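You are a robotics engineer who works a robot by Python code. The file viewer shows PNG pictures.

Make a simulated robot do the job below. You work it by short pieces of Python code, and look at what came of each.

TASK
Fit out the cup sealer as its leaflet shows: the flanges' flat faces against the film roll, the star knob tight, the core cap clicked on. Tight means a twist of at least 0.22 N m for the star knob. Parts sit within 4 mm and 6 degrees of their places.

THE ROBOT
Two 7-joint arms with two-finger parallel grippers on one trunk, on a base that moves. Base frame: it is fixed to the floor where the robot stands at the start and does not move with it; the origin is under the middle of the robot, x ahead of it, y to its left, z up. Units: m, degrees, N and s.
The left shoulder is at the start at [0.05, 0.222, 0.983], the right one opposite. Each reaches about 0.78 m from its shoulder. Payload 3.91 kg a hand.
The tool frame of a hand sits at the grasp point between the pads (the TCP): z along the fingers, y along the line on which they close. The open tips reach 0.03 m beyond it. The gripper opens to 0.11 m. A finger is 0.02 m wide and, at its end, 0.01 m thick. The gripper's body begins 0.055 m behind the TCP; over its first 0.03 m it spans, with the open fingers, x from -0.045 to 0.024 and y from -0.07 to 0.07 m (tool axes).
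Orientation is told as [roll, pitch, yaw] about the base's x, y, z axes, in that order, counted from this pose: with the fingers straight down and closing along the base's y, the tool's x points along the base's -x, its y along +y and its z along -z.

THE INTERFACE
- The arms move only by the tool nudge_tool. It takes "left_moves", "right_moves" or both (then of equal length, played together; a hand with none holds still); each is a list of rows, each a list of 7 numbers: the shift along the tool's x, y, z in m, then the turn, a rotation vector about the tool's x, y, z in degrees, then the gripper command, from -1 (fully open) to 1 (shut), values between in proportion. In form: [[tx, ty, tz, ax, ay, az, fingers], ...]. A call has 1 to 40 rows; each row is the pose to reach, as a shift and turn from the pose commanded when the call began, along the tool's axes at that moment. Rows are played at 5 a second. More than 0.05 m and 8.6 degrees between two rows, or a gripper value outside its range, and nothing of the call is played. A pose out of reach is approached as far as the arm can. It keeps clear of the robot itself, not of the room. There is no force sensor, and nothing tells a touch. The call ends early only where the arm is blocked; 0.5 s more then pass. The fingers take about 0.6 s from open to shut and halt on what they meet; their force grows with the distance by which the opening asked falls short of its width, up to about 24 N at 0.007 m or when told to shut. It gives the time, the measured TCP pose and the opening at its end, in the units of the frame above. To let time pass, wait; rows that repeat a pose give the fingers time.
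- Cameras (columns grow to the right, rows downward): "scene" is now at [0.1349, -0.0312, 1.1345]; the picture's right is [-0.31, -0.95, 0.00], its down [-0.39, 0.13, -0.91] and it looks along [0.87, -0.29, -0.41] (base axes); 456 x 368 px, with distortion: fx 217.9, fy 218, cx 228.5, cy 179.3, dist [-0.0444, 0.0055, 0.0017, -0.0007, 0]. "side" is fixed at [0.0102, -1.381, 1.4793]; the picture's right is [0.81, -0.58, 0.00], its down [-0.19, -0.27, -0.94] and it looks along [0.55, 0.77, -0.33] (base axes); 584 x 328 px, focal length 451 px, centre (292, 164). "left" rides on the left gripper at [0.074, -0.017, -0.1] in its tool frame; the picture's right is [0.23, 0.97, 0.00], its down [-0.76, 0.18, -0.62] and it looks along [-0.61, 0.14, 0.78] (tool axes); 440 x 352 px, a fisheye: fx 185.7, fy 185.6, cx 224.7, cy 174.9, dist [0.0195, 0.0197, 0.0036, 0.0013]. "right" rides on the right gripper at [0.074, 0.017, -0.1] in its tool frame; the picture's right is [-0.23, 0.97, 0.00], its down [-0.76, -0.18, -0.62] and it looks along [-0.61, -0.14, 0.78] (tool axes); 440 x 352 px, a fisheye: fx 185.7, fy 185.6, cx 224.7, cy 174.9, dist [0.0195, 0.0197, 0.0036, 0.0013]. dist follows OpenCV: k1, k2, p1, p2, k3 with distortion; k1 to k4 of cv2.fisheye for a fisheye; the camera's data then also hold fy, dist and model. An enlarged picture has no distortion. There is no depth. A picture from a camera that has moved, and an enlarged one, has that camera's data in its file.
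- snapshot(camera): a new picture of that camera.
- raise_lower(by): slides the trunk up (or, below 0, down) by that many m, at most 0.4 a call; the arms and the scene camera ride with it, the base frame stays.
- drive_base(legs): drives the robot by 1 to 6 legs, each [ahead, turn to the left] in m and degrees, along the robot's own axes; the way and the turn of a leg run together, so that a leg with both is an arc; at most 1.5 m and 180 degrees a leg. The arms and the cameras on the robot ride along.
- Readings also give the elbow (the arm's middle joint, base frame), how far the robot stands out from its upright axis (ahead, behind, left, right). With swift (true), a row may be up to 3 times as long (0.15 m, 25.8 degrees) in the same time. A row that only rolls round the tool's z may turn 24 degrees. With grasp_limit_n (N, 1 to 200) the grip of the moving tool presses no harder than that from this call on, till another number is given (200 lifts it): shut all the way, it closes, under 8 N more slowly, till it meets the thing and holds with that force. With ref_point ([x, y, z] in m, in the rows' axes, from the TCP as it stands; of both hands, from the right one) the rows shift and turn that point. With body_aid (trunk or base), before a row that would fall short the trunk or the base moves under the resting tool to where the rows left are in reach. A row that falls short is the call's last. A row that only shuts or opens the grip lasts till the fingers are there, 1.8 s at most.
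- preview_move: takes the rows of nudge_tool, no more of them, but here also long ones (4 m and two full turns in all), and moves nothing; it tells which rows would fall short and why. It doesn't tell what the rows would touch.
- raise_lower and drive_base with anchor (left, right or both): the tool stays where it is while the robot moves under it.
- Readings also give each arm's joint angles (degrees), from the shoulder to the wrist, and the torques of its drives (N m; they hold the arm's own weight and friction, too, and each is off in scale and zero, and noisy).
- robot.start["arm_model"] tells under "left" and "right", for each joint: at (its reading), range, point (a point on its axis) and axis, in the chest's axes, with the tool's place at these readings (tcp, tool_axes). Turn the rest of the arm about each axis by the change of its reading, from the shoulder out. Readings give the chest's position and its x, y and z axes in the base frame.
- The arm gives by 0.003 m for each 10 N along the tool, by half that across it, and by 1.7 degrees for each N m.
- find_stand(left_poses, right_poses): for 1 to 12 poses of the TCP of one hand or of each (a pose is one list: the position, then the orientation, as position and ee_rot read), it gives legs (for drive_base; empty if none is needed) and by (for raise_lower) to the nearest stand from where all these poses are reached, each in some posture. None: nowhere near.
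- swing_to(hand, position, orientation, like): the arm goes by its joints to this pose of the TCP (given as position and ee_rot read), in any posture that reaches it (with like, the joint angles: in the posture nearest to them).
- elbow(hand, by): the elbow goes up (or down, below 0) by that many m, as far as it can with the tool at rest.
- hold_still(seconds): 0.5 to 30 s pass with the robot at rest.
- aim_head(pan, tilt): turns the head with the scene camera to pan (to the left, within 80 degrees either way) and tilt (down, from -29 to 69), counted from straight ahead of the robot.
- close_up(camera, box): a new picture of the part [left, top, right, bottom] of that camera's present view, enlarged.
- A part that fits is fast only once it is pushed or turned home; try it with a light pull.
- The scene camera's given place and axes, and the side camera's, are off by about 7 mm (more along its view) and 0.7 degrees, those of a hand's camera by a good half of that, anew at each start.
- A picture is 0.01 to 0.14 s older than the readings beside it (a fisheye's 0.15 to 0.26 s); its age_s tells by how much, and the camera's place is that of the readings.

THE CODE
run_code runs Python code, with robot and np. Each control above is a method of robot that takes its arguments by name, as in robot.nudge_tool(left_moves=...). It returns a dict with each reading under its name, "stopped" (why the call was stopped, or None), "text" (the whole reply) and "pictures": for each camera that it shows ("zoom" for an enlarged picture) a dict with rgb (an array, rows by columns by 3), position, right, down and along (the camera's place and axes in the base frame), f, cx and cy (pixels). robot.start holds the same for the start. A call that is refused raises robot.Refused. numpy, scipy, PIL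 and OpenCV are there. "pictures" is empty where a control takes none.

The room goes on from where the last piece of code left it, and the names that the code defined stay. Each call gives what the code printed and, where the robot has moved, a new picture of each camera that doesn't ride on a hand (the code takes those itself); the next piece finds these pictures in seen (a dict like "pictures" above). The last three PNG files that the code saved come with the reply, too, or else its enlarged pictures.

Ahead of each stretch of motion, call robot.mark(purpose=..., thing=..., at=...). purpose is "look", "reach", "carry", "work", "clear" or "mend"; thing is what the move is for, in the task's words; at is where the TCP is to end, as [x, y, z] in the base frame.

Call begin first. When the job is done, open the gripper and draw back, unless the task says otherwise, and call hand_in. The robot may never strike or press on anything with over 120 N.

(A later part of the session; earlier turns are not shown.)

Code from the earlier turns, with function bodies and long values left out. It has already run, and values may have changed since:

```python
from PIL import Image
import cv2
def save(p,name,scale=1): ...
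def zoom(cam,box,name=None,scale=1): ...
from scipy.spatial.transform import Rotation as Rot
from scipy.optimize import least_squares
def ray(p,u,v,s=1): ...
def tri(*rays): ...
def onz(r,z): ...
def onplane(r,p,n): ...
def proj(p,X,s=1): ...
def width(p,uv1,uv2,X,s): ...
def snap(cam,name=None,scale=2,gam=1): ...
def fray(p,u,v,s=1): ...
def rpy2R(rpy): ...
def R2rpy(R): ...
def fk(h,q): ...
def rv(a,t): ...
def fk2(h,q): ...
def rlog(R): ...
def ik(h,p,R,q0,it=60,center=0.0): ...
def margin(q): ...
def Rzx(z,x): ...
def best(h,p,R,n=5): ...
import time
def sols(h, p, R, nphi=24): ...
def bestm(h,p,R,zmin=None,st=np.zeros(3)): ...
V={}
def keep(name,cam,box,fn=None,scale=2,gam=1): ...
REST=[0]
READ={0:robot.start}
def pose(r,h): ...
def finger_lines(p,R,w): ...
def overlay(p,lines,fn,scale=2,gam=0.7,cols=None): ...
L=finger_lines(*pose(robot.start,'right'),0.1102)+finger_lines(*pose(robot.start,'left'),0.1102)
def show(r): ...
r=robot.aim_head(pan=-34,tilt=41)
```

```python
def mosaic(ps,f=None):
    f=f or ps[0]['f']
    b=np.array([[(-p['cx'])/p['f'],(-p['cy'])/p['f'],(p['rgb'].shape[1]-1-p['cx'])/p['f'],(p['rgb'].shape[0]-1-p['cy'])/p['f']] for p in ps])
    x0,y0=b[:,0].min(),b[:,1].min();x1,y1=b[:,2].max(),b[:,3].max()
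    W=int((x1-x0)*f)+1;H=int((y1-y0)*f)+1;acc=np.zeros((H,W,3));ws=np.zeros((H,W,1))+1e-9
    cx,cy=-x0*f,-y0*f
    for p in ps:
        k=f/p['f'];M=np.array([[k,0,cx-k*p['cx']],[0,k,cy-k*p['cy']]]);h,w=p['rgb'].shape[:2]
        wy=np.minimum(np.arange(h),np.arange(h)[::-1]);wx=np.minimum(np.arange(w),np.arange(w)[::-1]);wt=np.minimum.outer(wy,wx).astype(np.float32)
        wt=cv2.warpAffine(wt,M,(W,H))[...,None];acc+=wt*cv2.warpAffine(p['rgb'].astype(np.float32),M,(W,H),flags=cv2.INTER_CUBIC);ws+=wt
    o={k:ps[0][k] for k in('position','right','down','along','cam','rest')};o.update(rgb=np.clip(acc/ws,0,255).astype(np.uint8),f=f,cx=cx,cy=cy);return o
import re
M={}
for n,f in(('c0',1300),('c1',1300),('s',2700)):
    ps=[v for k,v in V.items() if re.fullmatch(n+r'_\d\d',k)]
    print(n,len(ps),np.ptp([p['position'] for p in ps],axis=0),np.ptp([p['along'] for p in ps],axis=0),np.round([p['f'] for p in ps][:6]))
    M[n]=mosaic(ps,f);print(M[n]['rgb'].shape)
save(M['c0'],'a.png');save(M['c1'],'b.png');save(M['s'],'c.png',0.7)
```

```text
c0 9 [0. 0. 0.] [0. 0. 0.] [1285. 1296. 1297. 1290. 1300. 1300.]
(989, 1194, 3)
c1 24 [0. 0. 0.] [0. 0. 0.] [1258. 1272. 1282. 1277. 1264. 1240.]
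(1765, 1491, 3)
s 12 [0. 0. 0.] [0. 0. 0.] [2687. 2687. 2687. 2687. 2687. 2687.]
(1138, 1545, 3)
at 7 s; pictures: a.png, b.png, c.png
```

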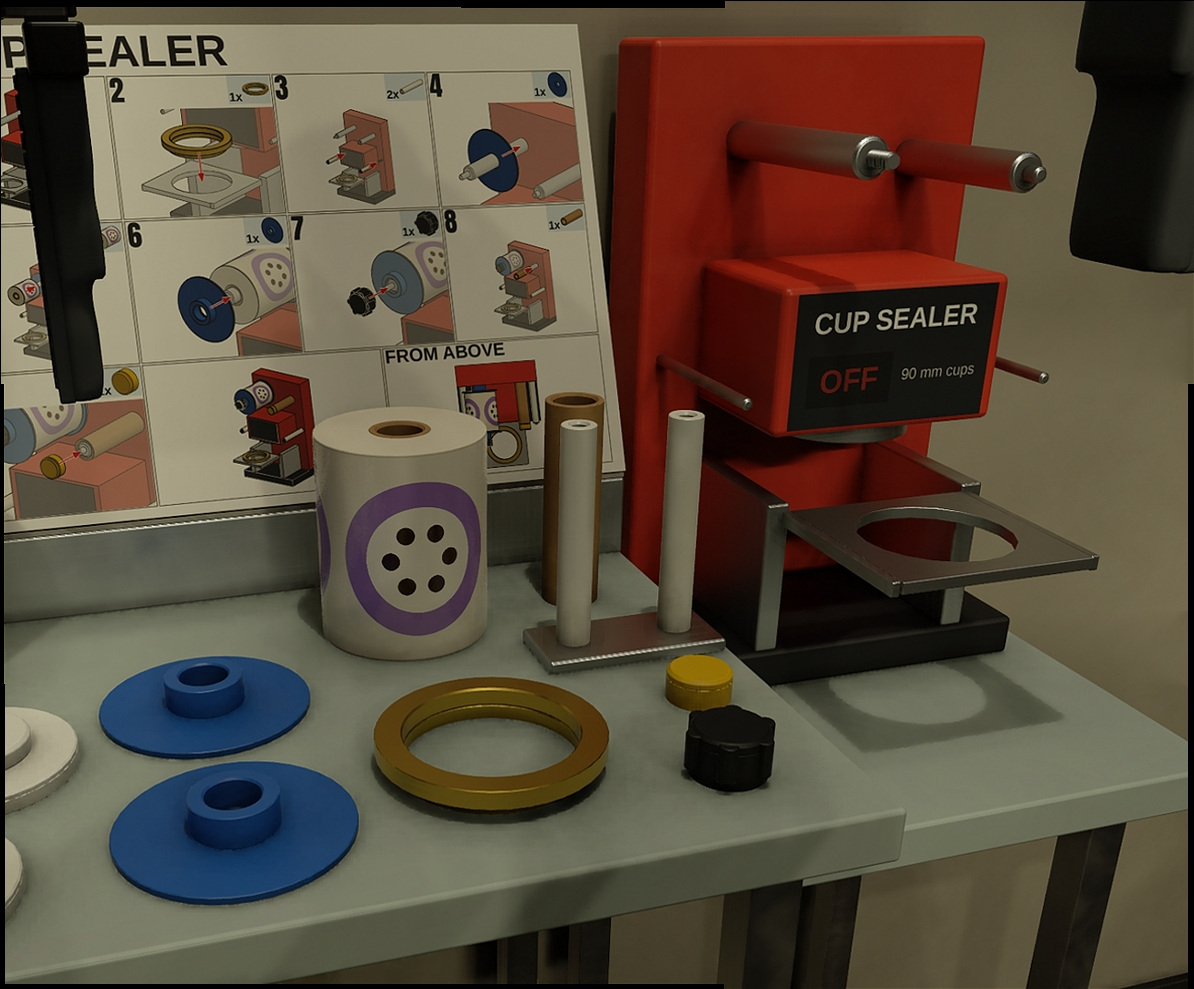

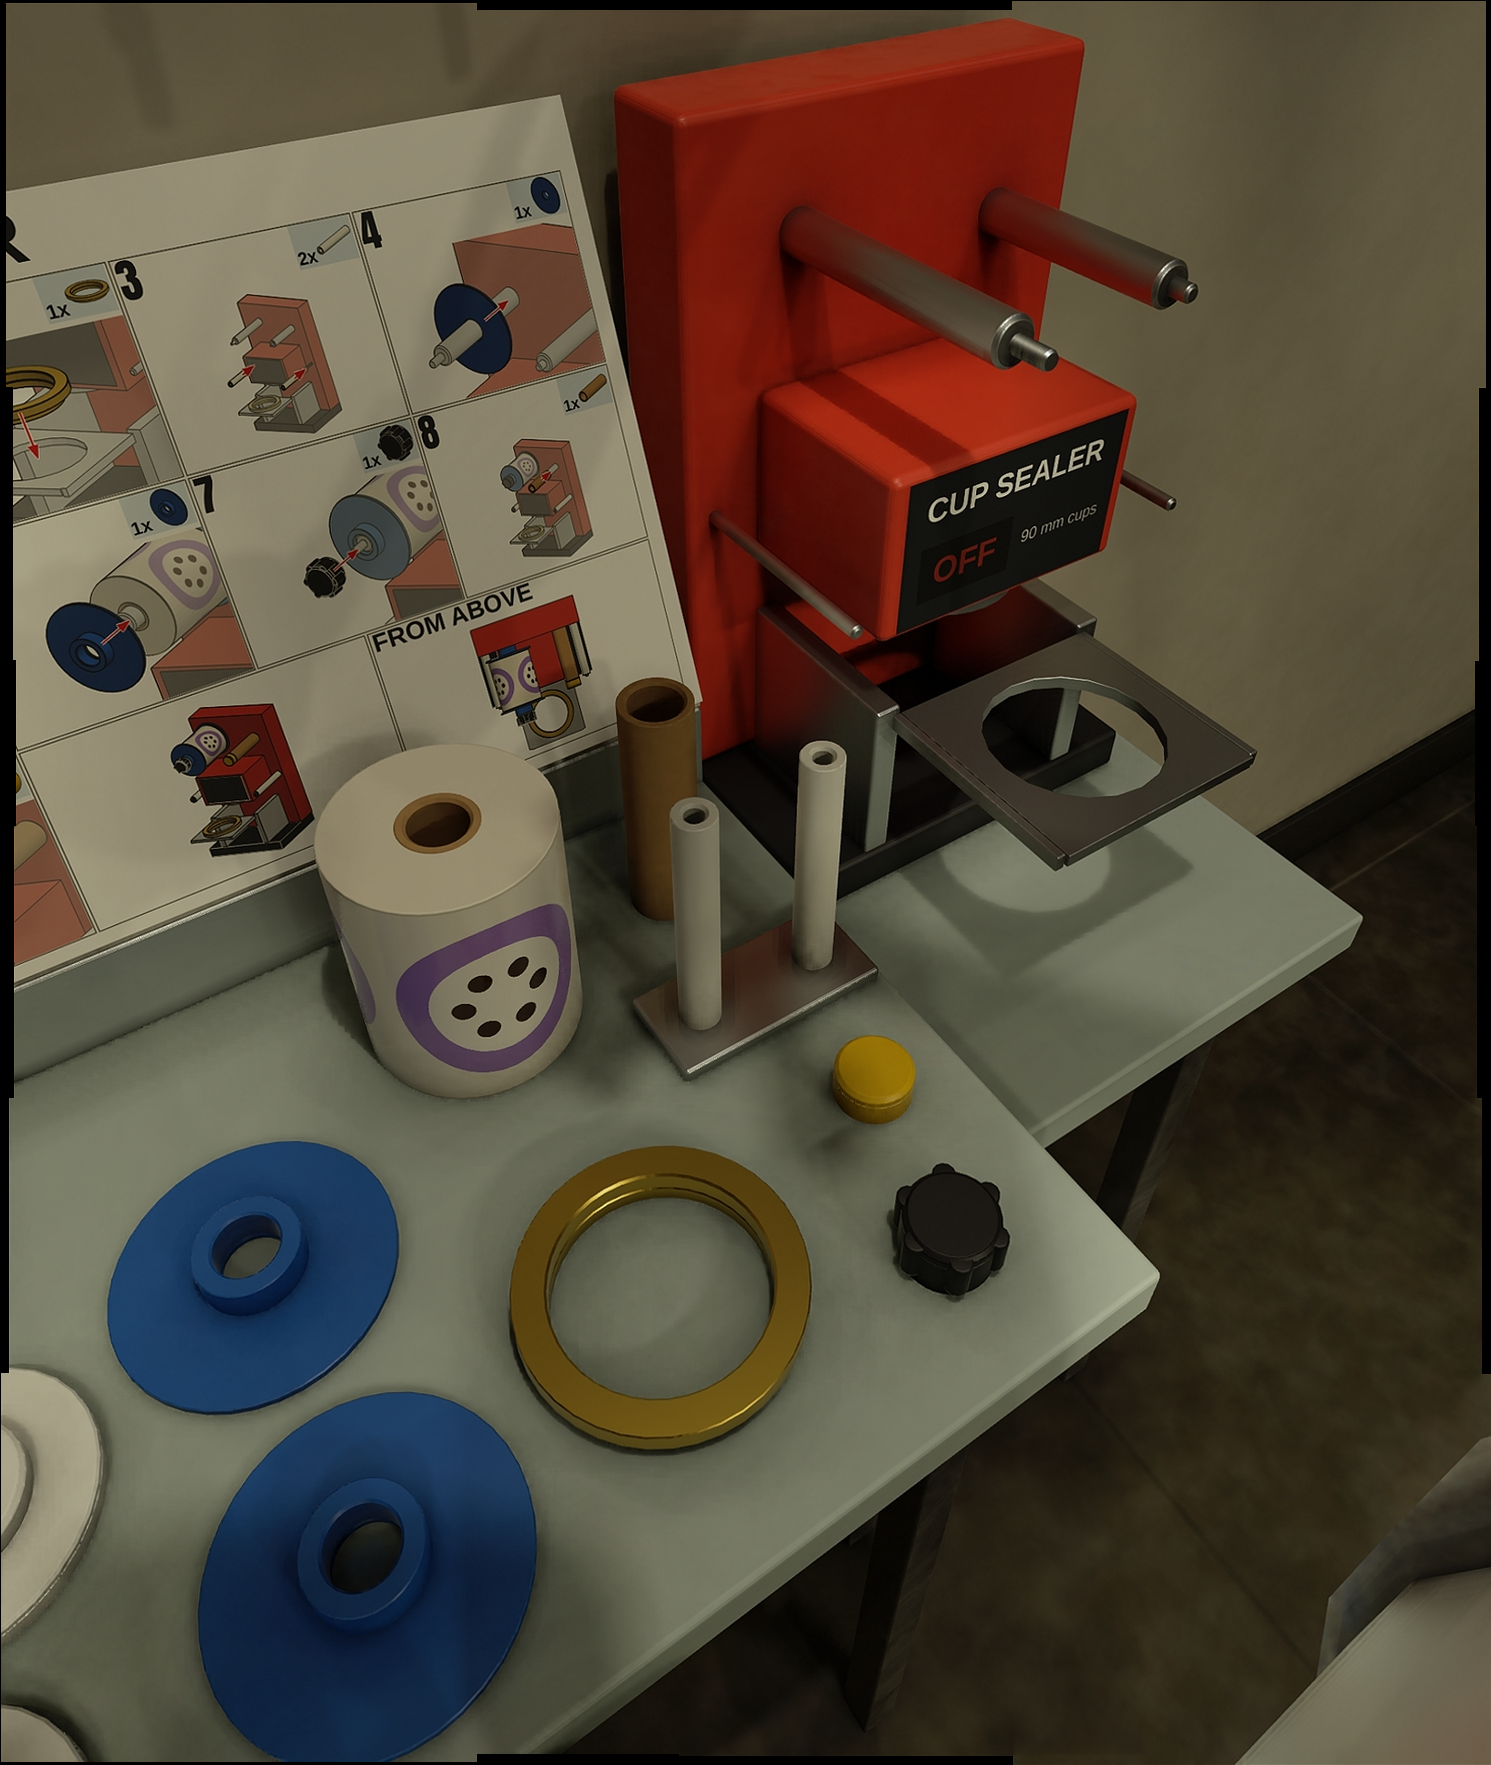

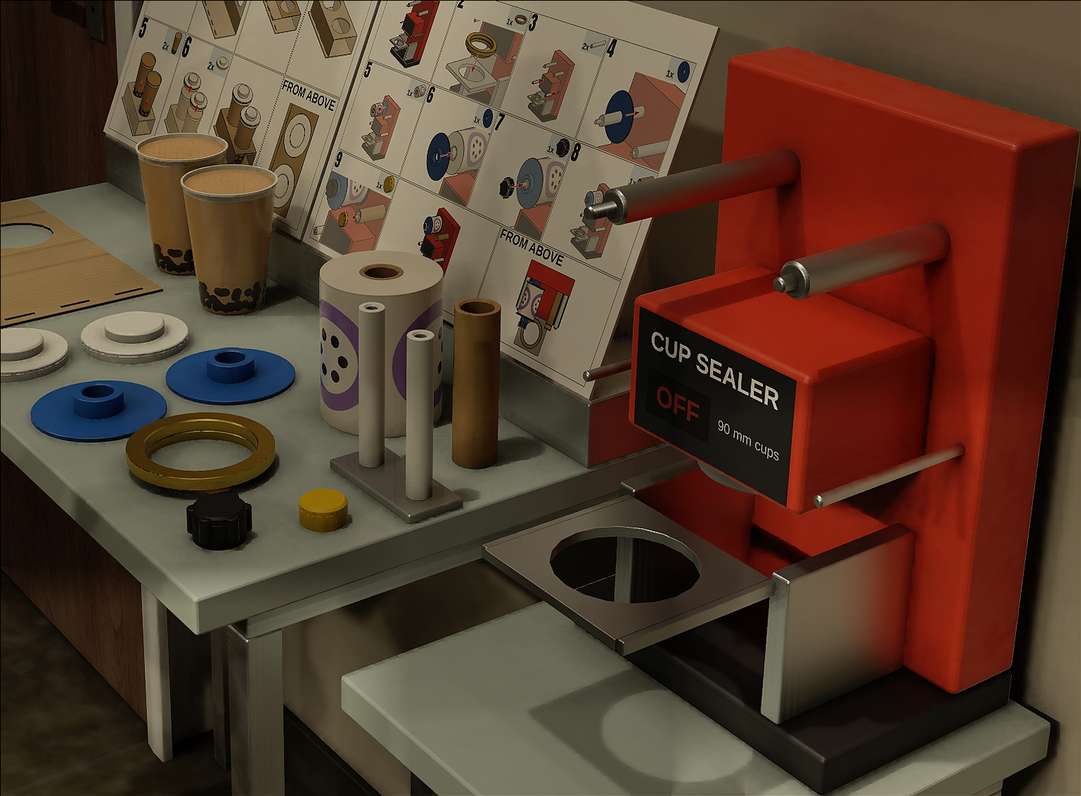

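```python
def camR(p):
    R=np.stack([p['right'],p['down'],p['along']],1).astype(float);U,_,Vt=np.linalg.svd(R);return U@Vt
def withpose(p,pos,R):
    o=dict(p);o.update(position=np.array(pos),right=R[:,0],down=R[:,1],along=R[:,2]);return o
def adj(p,d):   # d: shift (camera axes) and turn (camera axes)
    R=camR(p);return withpose(p,np.array(p['position'])+R@d[:3],R@Rot.from_rotvec(d[3:6]).as_matrix())
PK={'fA':[(232,793),(363,1548),(98,392)],'fB':[(203,675),(246,1243),(230,357)],'roll':[(400,429),(437,823),(381,271)],
'r1':[(579,425),(694,815),(371,308)],'r2':[(686,414),(822,757),(420,335)],'core':[(575,400),(655,703),(477,307)],
'sp':[(895,160),(1050,360),(591,212)],'sp2':[(1041,175),(1191,293),(779,284)],'pL':[(748,404),(857,632),(588,376)],'pR':[(1044,378),(1171,503),(818,502)],
'lTL':[(800,294),(911,484),(641,309)],'lTR':[(999,282),(1129,408),(796,378)],'lBL':[(787,431),(897,633),(636,423)],'lBR':[(978,413),(1099,551),(786,506)],
'leafTR':[(577,25),(560,96),(719,28)],'tab':[(905,808),(1159,1272),(195,600)],'grid':[(382,348),(368,635),(499,226)]}
SC=[1,1,0.7];VN=['c0','c1','s']
pr,Rr=pose(robot.start,'right');pl,Rl=pose(robot.start,'left')
# finger pad corners: (picture, hand, x sign, y sign, pixel)
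FG=[('c0_rf','r',-1,-1,(573,557)),('c0_rf','r',1,-1,(681,569)),('c0_rf','r',1,1,(222,602)),
('c0_lf','l',-1,1,(256,567)),('c0_lf','l',1,1,(228,586)),('c0_lf','l',1,-1,(781,539)),
('s0_f','r',1,1,(317,374)),('s0_f','r',-1,1,(406,359)),('s0_f','l',1,1,(630,149)),('s0_f','l',-1,1,(700,139))]
names=list(PK)
X0=np.array([tri(*[ray(M[v],*uv,s) for v,uv,s in zip(VN,PK[k],SC)])[0] for k in names])
def cams(x): return {'c0':x[0:6]+x[12:18],'c1':x[0:6]+x[18:24],'s':x[6:12]}
def fing_res(x):
    C=cams(x);res=[]
    for pic,h,sx,sy,uv in FG:
        p,R=(pr+x[25:28],Rr) if h=='r' else (pl+x[28:31],Rl)
        res+=list((proj(adj(V[pic],C['s' if pic[0]=='s' else 'c0']),p+R@np.array([sx*.01,sy*.0551,x[24]]),2)[0]-uv)/3)
    return res
def prior(x): return np.r_[x[0:3]/.005,x[3:6]/.009,x[6:9]/.005,x[9:12]/.009,x[12:15]/.0007,x[15:18]/.001,x[18:21]/.0007,x[21:24]/.001,(x[24]-.03)/.003,x[25:31]/.0007]
def res(x):
    C=cams(x);X=x[31:].reshape(-1,3);out=[]
    for i,(v,s) in enumerate(zip(VN,SC)):
        out+=list((proj(adj(M[v],C[v]),X,s)-np.array([PK[k][i] for k in names])).ravel()/1.0)
    return np.r_[out,fing_res(x),prior(x)]
x=np.r_[np.zeros(31),X0.ravel()];x[24]=.03
so=least_squares(res,x,loss='soft_l1',x_scale=1e-3);xb=so.x
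print(xb[:31]);rr=res(xb);print('rms',np.std(rr[:102]),np.round(rr[102:122],1))
for k,X,X_ in zip(names,xb[31:].reshape(-1,3),X0):print(k,X,X-X_)
cov=np.linalg.inv(so.jac.T@so.jac);print(np.sqrt(np.diag(cov))[[24,31,32,33,49,50,51]])
```

```text
[ 0.0011  0.0016 -0.0009 -0.001  -0.0016  0.0049  0.0001  0.0019  0.0038  0.0015 -0.0042 -0.003   0.0001  0.0001 -0.0001  0.0003  0.0003  0.     -0.0001
 -0.      0.     -0.0003 -0.0003  0.      0.0281  0.0001  0.0001  0.0004 -0.0002 -0.0001 -0.0003]
rms 0.6100784462432478 [-0.6 -0.2 -0.4  0.2  1.7  0.3  0.4 -2.1  0.1 -0.1 -1.2  0.4 -1.4  0.4  0.7 -0.3 -0.5  0.5  0.4 -0.1]
fA [ 0.6426 -0.0833  0.8211] [-0.0043  0.0018  0.0015]
fB [ 0.7692 -0.0865  0.8203] [-0.0041  0.0015  0.0013]
roll [ 0.8355 -0.2161  0.9253] [-0.0052  0.0019  0.0008]
r1 [ 0.7679 -0.2992  0.9378] [-0.0045  0.0022  0.0004]
r2 [ 0.7664 -0.3628  0.9381] [-0.0045  0.0025  0.    ]
core [ 0.8458 -0.3288  0.9297] [-0.005   0.0024  0.0005]
sp [ 0.8011 -0.5032  1.0652] [-0.0048  0.0027 -0.001 ]
sp2 [ 0.8371 -0.6378  1.0499] [-0.0047  0.0031 -0.0012]
pL [ 0.8514 -0.4509  0.915 ] [-0.0048  0.0029 -0.0001]
pR [ 0.8455 -0.6758  0.9147] [-0.0043  0.0037 -0.0008]
lTL [ 0.8639 -0.4896  0.9799] [-0.0051  0.0031  0.0003]
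lTR [ 0.8593 -0.6375  0.98  ] [-0.0047  0.0033 -0.001 ]
lBL [ 0.864  -0.4897  0.8901] [-0.0047  0.0031 -0.    ]
lBR [ 0.8593 -0.6375  0.89  ] [-0.0045  0.0036 -0.0006]
leafTR [ 1.0193 -0.3961  1.1373] [-0.0075  0.0019 -0.0002]
tab [ 0.5628 -0.3836  0.8002] [-0.0025  0.0028 -0.0004]
grid [ 0.9429 -0.2346  0.9481] [-0.0061  0.0017  0.0013]
[0.0025 0.0016 0.0011 0.0026 0.0018 0.0018 0.0026]
at 7 s; pictures: none, as the robot has not moved
```

```python
from scipy.ndimage import map_coordinates,gaussian_filter
def unit(v): v=np.array(v,float);return v/np.linalg.norm(v)
def basis(a,c):
    a=unit(a);u=c-a*(c@a);u=u/np.linalg.norm(u);return a,u,np.cross(a,u)
# primitives give points and tangents; angle 0 faces the camera
def circ(C,a,r,cam,lo=-180,hi=180,n=36):
    a,u,w=basis(a,cam-C);t=np.radians(lo+(hi-lo)*(np.arange(n)+.5)/n)[:,None]
    return C+r*(np.cos(t)*u+np.sin(t)*w),-np.sin(t)*u+np.cos(t)*w
def sil(C,a,r,cam,t0,t1,side=(1,-1),n=14):
    a,u,w=basis(a,cam-C);D=(cam-C)@u;al=np.arccos(r/D);t=np.linspace(t0,t1,n)[:,None]
    P=np.vstack([C+a*t+r*(np.cos(al)*u+s*np.sin(al)*w) for s in side]);return P,np.tile(a,(len(P),1))
def seg(A,B,n=12):
    A=np.array(A);B=np.array(B);t=np.linspace(0.08,0.92,n)[:,None];return A+(B-A)*t,np.tile(unit(B-A),(n,1))
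def prep(p):
    if 'g' not in p: p['g']=gaussian_filter((p['rgb']/255.)**0.7,(0.8,0.8,0))
    return p['g']
def findedges(p,P,T,rng_,thr=0.012):
    g=prep(p);uv=proj(p,P);tv=proj(p,P+T*1e-4)-uv;tv/=np.linalg.norm(tv,axis=1)[:,None];nv=np.stack([-tv[:,1],tv[:,0]],1)
    s=np.arange(-rng_-1,rng_+1.01,0.25);prof=0
    for k in(-1.5,0,1.5):
        q=uv[:,None]+nv[:,None]*s[None,:,None]+k*tv[:,None]
        prof=prof+np.stack([map_coordinates(g[...,c],[q[...,1],q[...,0]],order=1,mode='nearest') for c in range(3)],-1)/3
    d=np.linalg.norm(prof[:,8:]-prof[:,:-8],axis=-1)/2;s2=s[4:-4]
    i=(d*np.exp(-0.5*(s2/(rng_*1.0))**2)).argmax(1)
    for _ in range(6):
        ii=np.arange(len(i));ip=np.minimum(i+1,len(s2)-1);im=np.maximum(i-1,0)
        i=np.where(d[ii,ip]>d[ii,i],ip,np.where(d[ii,im]>d[ii,i],im,i))
    H,W=g.shape[:2];ok=(d[ii,i]>thr)&(i>0)&(i<len(s2)-1)&(uv[:,0]>4)&(uv[:,0]<W-5)&(uv[:,1]>4)&(uv[:,1]<H-5)
    return uv+nv*s2[i][:,None],nv,ok
def cat(L): return np.vstack([l[0] for l in L]),np.vstack([l[1] for l in L])
def efit(model,x0,views,rngs=(6,4,3,2.5),extra=None,xs=1e-3,thr=0.012):
    # views(x) -> list of pictures; model(x,k,cam) -> list of primitives
    x=np.array(x0,float)
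    for rg in rngs:
        E=[]
        for k,p in enumerate(views(x)):
            P,T=cat(model(x,k,np.array(p['position'])));E.append(findedges(p,P,T,rg,thr))
        def f(x):
            o=[]
            for k,p in enumerate(views(x)):
                P,T=cat(model(x,k,np.array(p['position'])));e,n,ok=E[k];o.append((((proj(p,P)-e)*n).sum(1))[ok]/0.6)
            if extra:o.append(extra(x))
            return np.concatenate(o)
        so=least_squares(f,x,loss='cauchy',x_scale=xs,max_nfev=25);x=so.x
    r=f(x);return x,np.median(np.abs(r))*0.6,E,so
def drawfit(p,prims,fn=None,scale=1,E=None,gam=0.7,crop=None):
    im=((p['rgb']/255.)**gam*255).astype(np.uint8)
    if scale!=1: im=np.array(Image.fromarray(im).resize((int(im.shape[1]*scale),int(im.shape[0]*scale)),Image.LANCZOS))
    im=np.ascontiguousarray(im);uv=proj(p,cat(prims)[0],scale)
    for q in uv:
        if np.abs(q).max()<1e4:cv2.circle(im,tuple(np.round(q*16).astype(int)),16,(0,255,0),-1,cv2.LINE_AA,4)
    if crop:im=im[crop[1]:crop[3],crop[0]:crop[2]]
    if fn:Image.fromarray(im).save(fn)
    return im
for v in M.values():prep(v)
XB=dict(zip(names,xb[31:].reshape(-1,3)));UP=np.array([0,0,1.])
G0=dict(fAx=.6426,fAy=-.0833,fBx=.7692,fBy=-.0865,zt=.8,fr=.0555,ft=.004,hr=.021,hh=.0205,
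rx=.8355,ry=-.2161,rz=.9253,rr=.0498,rc=.0175,gx=.665,gy=-.214,gz=.818,gr=.058,gi=.0445,
r1x=.7679,r1y=-.2992,r2x=.7664,r2y=-.3628,qz=.938,qr=.01,cx=.8458,cy=-.3288,cz=.9297,cr=.0178,
yaw=-.031,sx=.8011,sy=-.5032,sz=1.0652,sr=.012,tr=.005,ux=.8371,uy=-.6378,uz=1.05,ur=.012,
lx=.8514,ly=-.4509,lz=.915,mx=.8455,my=-.6758,mz=.9147,pr=.0038,hx=.7897,hy=-.563,hz=.8345,hR=.05,kx=.6945,ky=-.343,kr=.018)
GN=list(G0)
def smodel(x,k,cam):
    g=type('G',(),dict(zip(GN,x[31:])));A=np.array;L=[];ax=A([np.cos(g.yaw),np.sin(g.yaw),0])
    for cx,cy in((g.fAx,g.fAy),(g.fBx,g.fBy)):
        L+=[circ(A([cx,cy,g.zt+g.ft]),UP,g.fr,cam,95,265,24),circ(A([cx,cy,g.zt]),UP,g.fr,cam,-80,80,24),circ(A([cx,cy,g.zt+g.hh]),UP,g.hr,cam,-80,80,12)]
    L+=[circ(A([g.rx,g.ry,g.rz]),UP,g.rc,cam,n=30),sil(A([g.rx,g.ry,g.rz]),UP,g.rr,cam,-.11,-.01)]
    L+=[circ(A([g.gx,g.gy,g.gz]),UP,g.gr,cam,95,265,24),circ(A([g.gx,g.gy,g.gz]),UP,g.gi,cam,-70,70,24)]
    for cx,cy in((g.r1x,g.r1y),(g.r2x,g.r2y)):L+=[sil(A([cx,cy,g.qz]),UP,g.qr,cam,-.12,-.005),circ(A([cx,cy,g.qz]),UP,g.qr-.0005,cam,120,240,8)]
    L+=[sil(A([g.cx,g.cy,g.cz]),UP,g.cr,cam,-.12,-.005),circ(A([g.cx,g.cy,g.cz]),UP,g.cr-.0005,cam,120,240,8)]
    L+=[sil(A([g.sx,g.sy,g.sz]),ax,g.sr,cam,.028,.17,n=24),sil(A([g.sx,g.sy,g.sz]),ax,g.tr,cam,.003,.012,n=5)]
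    L+=[sil(A([g.ux,g.uy,g.uz]),ax,g.ur,cam,.016,.135,n=24)]
    L+=[sil(A([g.lx,g.ly,g.lz]),ax,g.pr,cam,.004,.12 if k<2 else .03,n=20),sil(A([g.mx,g.my,g.mz]),ax,g.pr,cam,.004,.12 if k==2 else .04,n=20)]
    L+=[circ(A([g.hx,g.hy,g.hz]),UP,g.hR,cam,n=48),sil(A([g.kx,g.ky,.8]),UP,g.kr,cam,.002,.010,n=5)]
    return L
pkn=['lTL','lTR','lBL','lBR','leafTR','grid','sp','sp2','pL','pR']
def sextra(x):
    C=cams(x);o=[];g=dict(zip(GN,x[31:]));Vw=[adj(M[v],C[v]) for v in VN]
    fix={'sp':'s','sp2':'u','pL':'l','pR':'m'}
    for k in pkn:
        X=np.array([g[fix[k]+c] for c in 'xyz']) if k in fix else tri(*[ray(p,*uv,s) for p,uv,s in zip(Vw,PK[k],SC)])[0]
        for p,uv,s in zip(Vw,PK[k],SC):o+=list((proj(p,X,s)[0]-uv)/1.0)
    return np.r_[o,fing_res(x),prior(x)]
t0=time.time()
x0=np.r_[xb[:31],list(G0.values())]
def sviews(x):
    C=cams(x);return [adj(M[v],C[v]) for v in VN]
xs_,med,E,so=efit(smodel,x0,sviews,rngs=(5,3),extra=sextra)
print(time.time()-t0,med,xs_[:31]);G=dict(zip(GN,xs_[31:]));print({k:round(v,4) for k,v in G.items()})
for k,(p,fn) in enumerate(zip(sviews(xs_),'abc')):drawfit(p,smodel(xs_,k,p['position']),fn+'.png')
```

```text
23.225780248641968 0.22025316067532205 [ 0.      0.003  -0.0006  0.0009  0.0013  0.0044  0.0005 -0.0002  0.0037 -0.0005 -0.0041 -0.0042  0.     -0.0001 -0.0001 -0.0003 -0.     -0.0003 -0.
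  0.0001  0.      0.0003  0.      0.0004  0.0292  0.0001 -0.0001  0.0006 -0.      0.     -0.0004]
{'fAx': np.float64(0.6438), 'fAy': np.float64(-0.0839), 'fBx': np.float64(0.7687), 'fBy': np.float64(-0.0872), 'zt': np.float64(0.8005), 'fr': np.float64(0.0558), 'ft': np.float64(0.0033), 'hr': np.float64(0.0209), 'hh': np.float64(0.0191), 'rx': np.float64(0.8358), 'ry': np.float64(-0.2171), 'rz': np.float64(0.9246), 'rr': np.float64(0.0503), 'rc': np.float64(0.018), 'gx': np.float64(0.6655), 'gy': np.float64(-0.2143), 'gz': np.float64(0.8177), 'gr': np.float64(0.0578), 'gi': np.float64(0.0441), 'r1x': np.float64(0.7682), 'r1y': np.float64(-0.3), 'r2x': np.float64(0.7665), 'r2y': np.float64(-0.364), 'qz': np.float64(0.9381), 'qr': np.float64(0.01), 'cx': np.float64(0.8461), 'cy': np.float64(-0.3298), 'cz': np.float64(0.9299), 'cr': np.float64(0.0179), 'yaw': np.float64(-0.0253), 'sx': np.float64(0.7998), 'sy': np.float64(-0.5029), 'sz': np.float64(1.0649), 'sr': np.float64(0.0125), 'tr': np.float64(0.0049), 'ux': np.float64(0.8365), 'uy': np.float64(-0.6388), 'uz': np.float64(1.05), 'ur': np.float64(0.0124), 'lx': np.float64(0.8505), 'ly': np.float64(-0.4512), 'lz': np.float64(0.915), 'mx': np.float64(0.8448), 'my': np.float64(-0.6772), 'mz': np.float64(0.915), 'pr': np.float64(0.0039), 'hx': np.float64(0.7915), 'hy': np.float64(-0.5626), 'hz': np.float64(0.8349), 'hR': np.float64(0.0502), 'kx': np.float64(0.694), 'ky': np.float64(-0.3436), 'kr': np.float64(0.0178)}
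at 7 s; pictures: a.png, b.png, c.png
```

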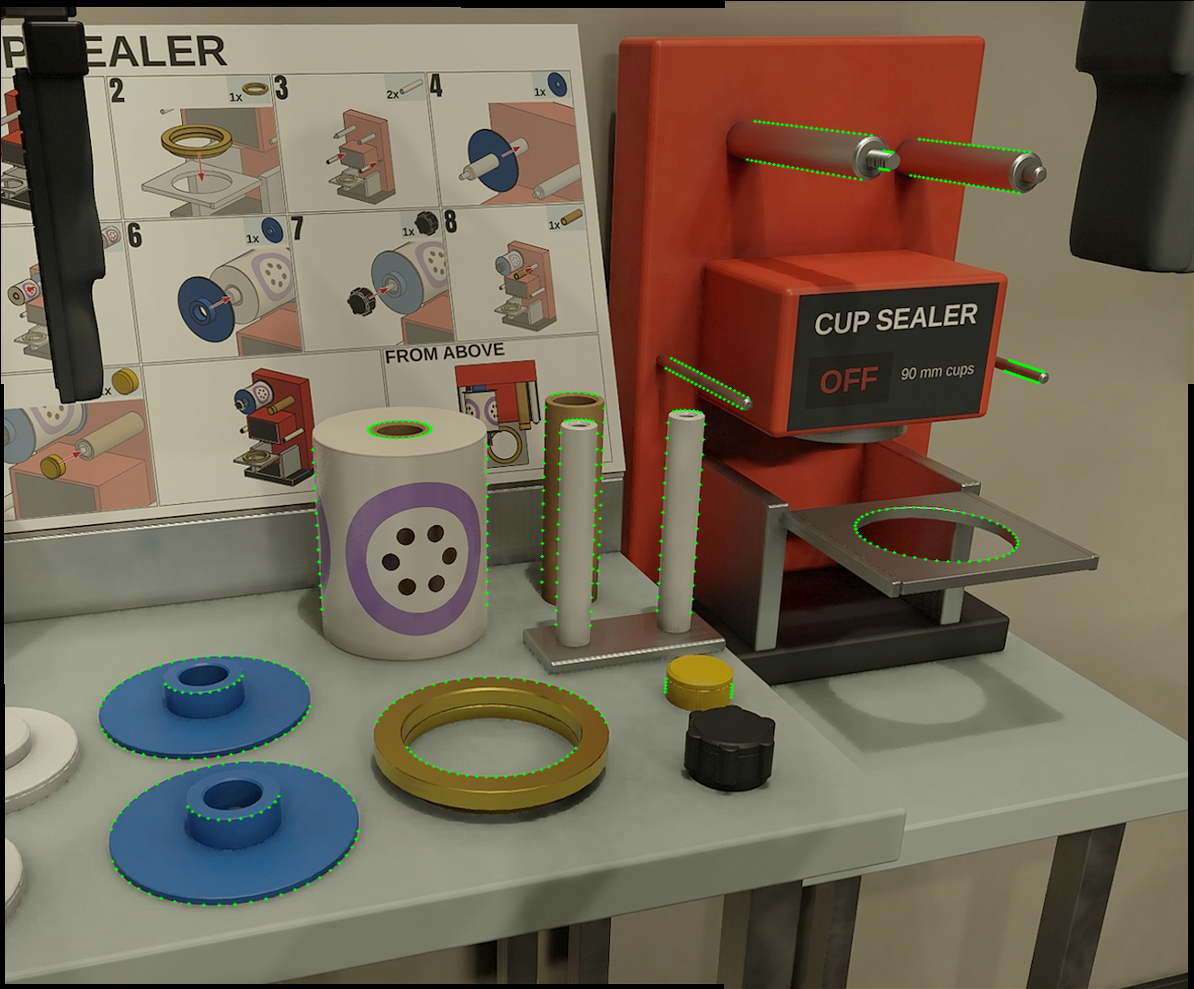

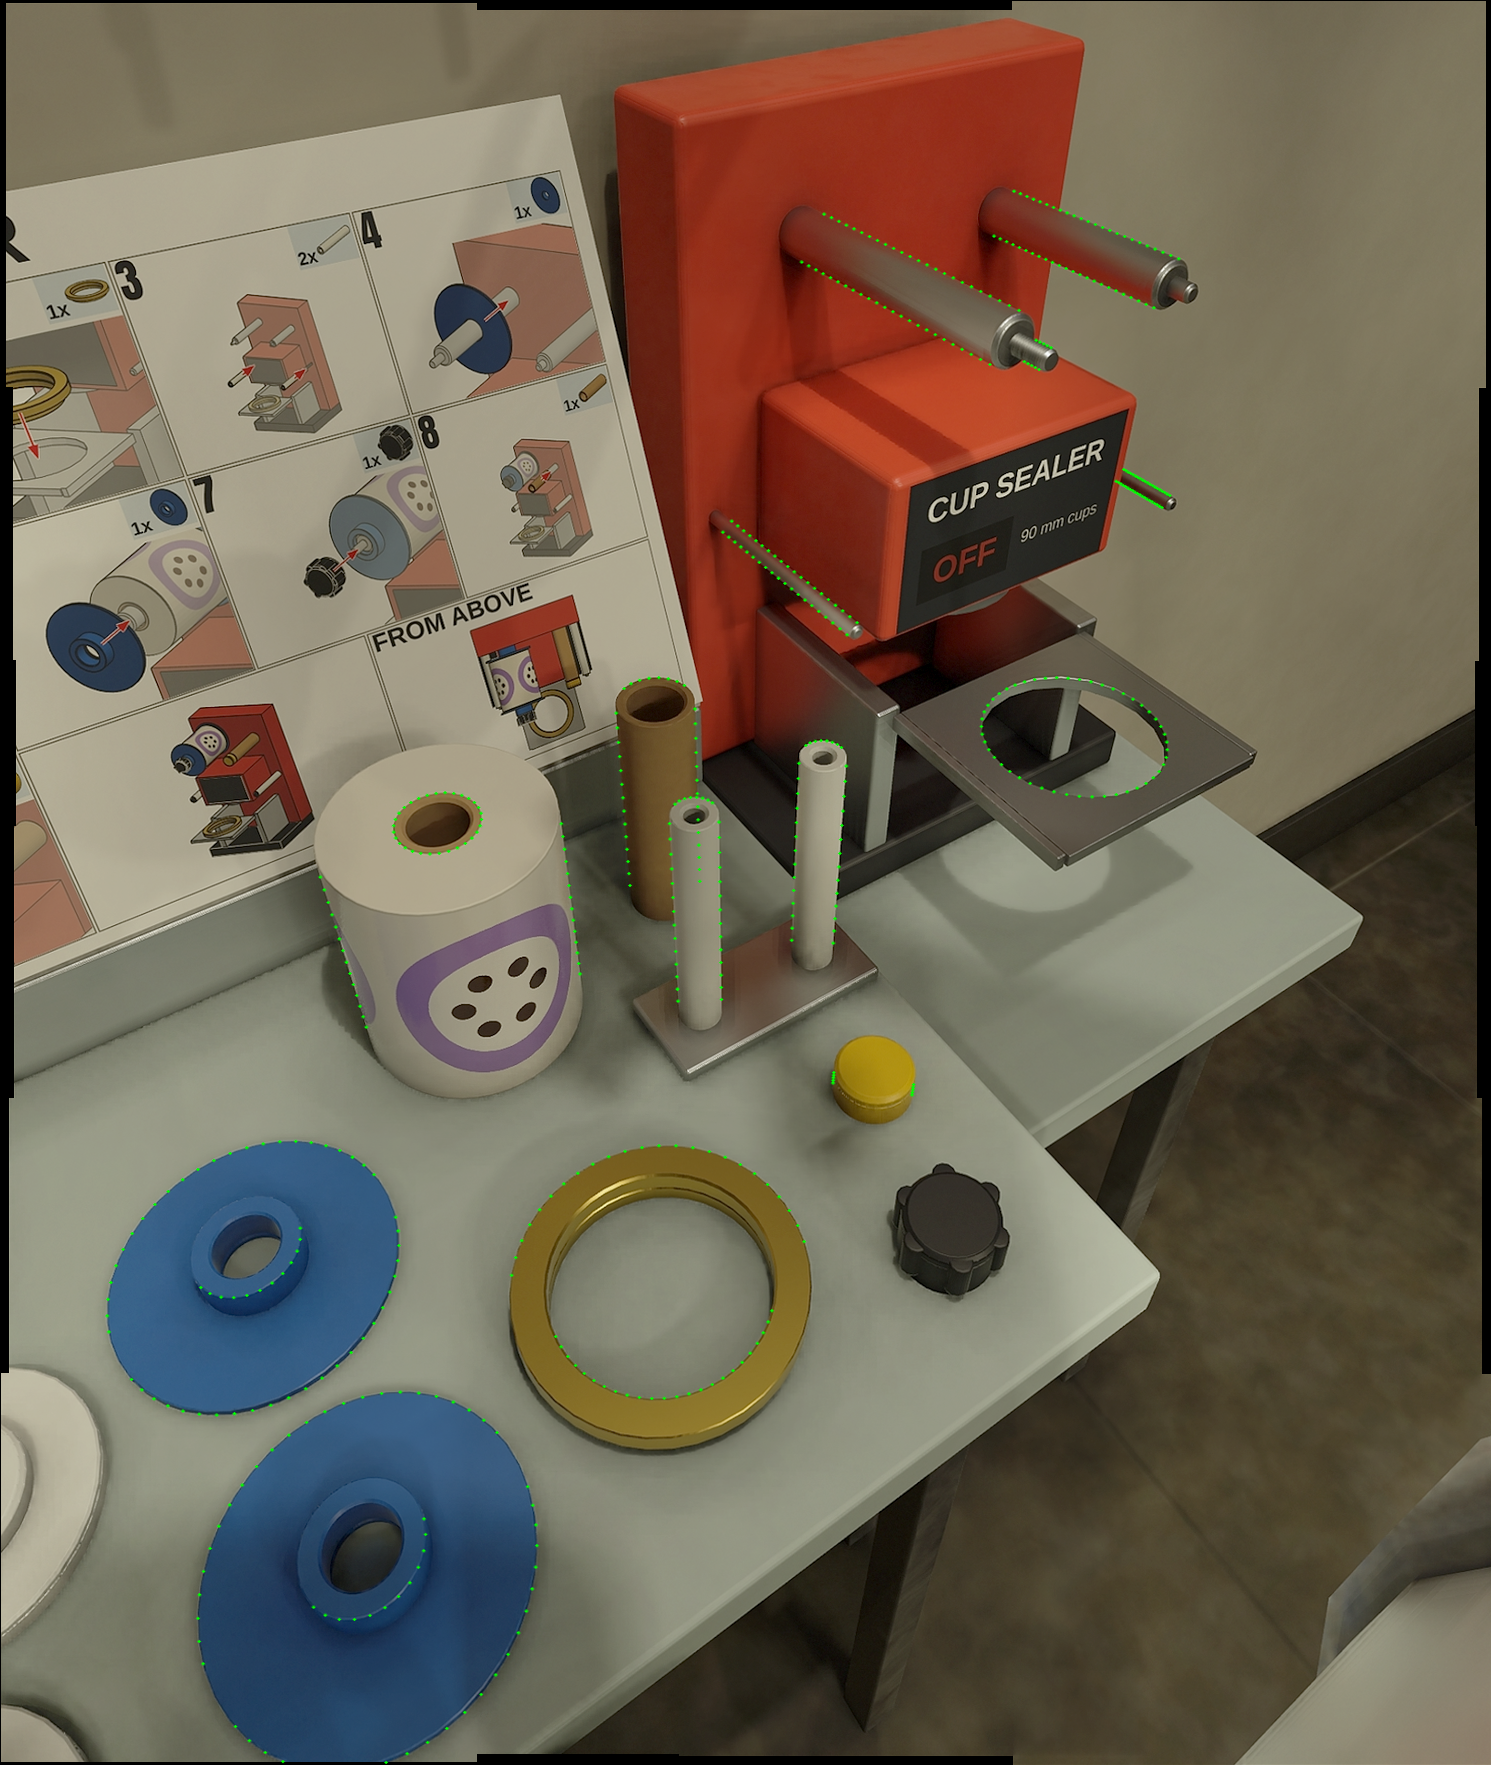

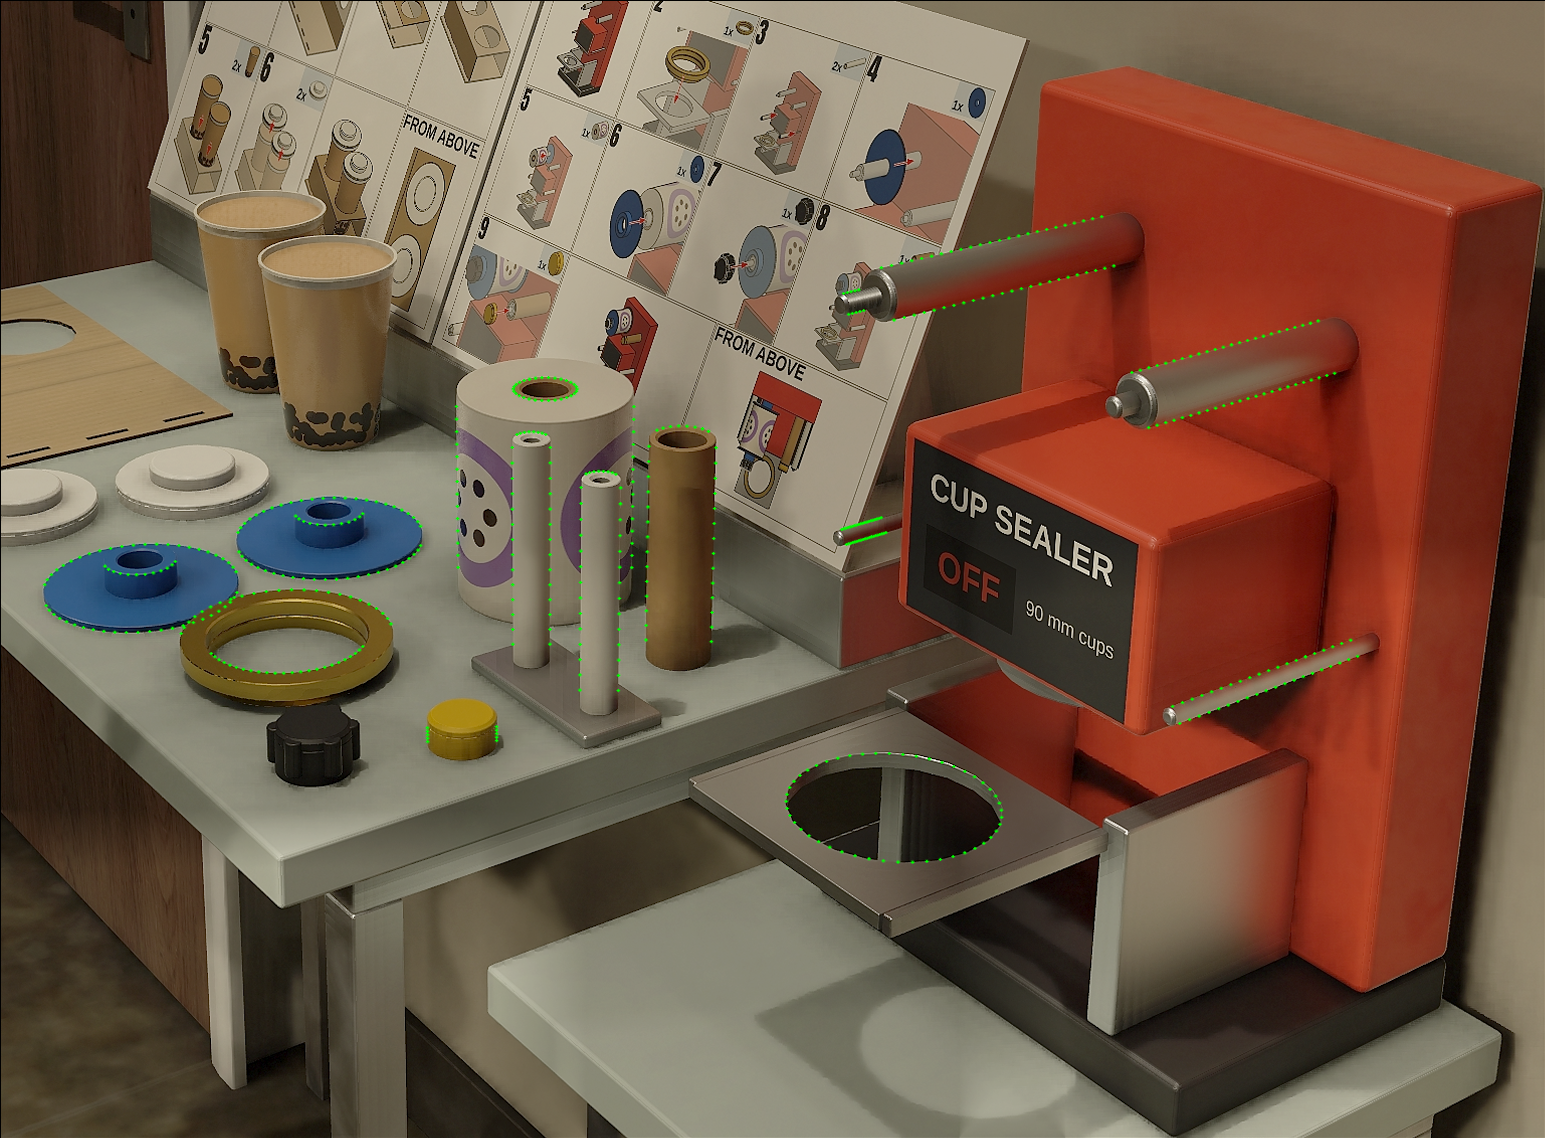

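```python
CAL=cams(xs_);W0,W1,WS=sviews(xs_)
G={k:float(v) for k,v in G.items()};A=np.array
AX=A([np.cos(G['yaw']),np.sin(G['yaw']),0]);LF=np.cross(UP,AX)
SP=A([G['sx'],G['sy'],G['sz']]);TK=A([G['ux'],G['uy'],G['uz']]);PL=A([G['lx'],G['ly'],G['lz']]);PR=A([G['mx'],G['my'],G['mz']]);HO=A([G['hx'],G['hy'],G['hz']])
def crop3(X,prims,fn,half=0.04,size=620,views=None,gam=0.6):
    out=[]
    for p in (views or [W0,W1,WS]):
        c=proj(p,X)[0];d=np.linalg.norm(X-p['position']);h=half*p['f']/d;k=size/(2*h)
        Mx=np.array([[k,0,size/2-k*c[0]],[0,k,size/2-k*c[1]]])
        q=dict(p);q.pop('g',None);q.update(rgb=cv2.warpAffine(p['rgb'],Mx,(size,size),flags=cv2.INTER_CUBIC),f=p['f']*k,cx=k*p['cx']+Mx[0,2],cy=k*p['cy']+Mx[1,2])
        if 'fy' in q:q['fy']=p['fy']*k
        out.append(drawfit(q,prims(np.array(p['position'])),gam=gam) if prims else ((q['rgb']/255.)**gam*255).astype(np.uint8))
    Image.fromarray(np.hstack(out)).save(fn)
def m(x,k,cam): return [circ(SP+AX*x[0],AX,.0125,cam,-70,70),circ(SP+AX*(x[0]),AX,.0125,cam,-70,70),circ(TK+AX*(x[0]-(TK-SP)@AX),AX,.0125,cam,-70,70)]
x,med,_,_=efit(m,[0.182],lambda x:[W0,W1,WS],thr=0.004);print('column',x,med,'TK',(TK-SP)@AX,'pins',(PL-SP)@AX,(PR-SP)@AX)
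RG=A([G['gx'],G['gy'],.8])
crop3(RG+UP*.01,lambda c:[circ(RG+UP*.018,UP,.058,c,n=60),circ(RG+UP*.008,UP,.058,c,-90,90),circ(RG,UP,.049,c,-90,90),circ(RG,UP,.044,c,90,270)],'a.png',.065)
kt,e=tri(ray(W0,730,724),ray(W1,954,1216),ray(WS,313,722));print('knob top',kt,e)
crop3(kt-UP*.01,lambda c:[circ(kt,UP,.0195,c),circ(A([kt[0],kt[1],.8]),UP,.0195,c,-90,90)],'b.png',.035)
crop3(SP+AX*.015,lambda c:[circ(SP,AX,.004,c,n=16),circ(SP+AX*.02,AX,.011,c),circ(SP+AX*.0215,AX,.0125,c)],'c.png',.025)
```

```text
column [0.1827] 0.25190438787883707 TK 0.0400650082772776 pins 0.049297580130478566 0.049340469418734836
knob top [ 0.6188 -0.321   0.8261] [0.0005737487206004911, 0.0008396571906500614, 0.0005019278072817414]
at 7 s; pictures: a.png, b.png, c.png
```

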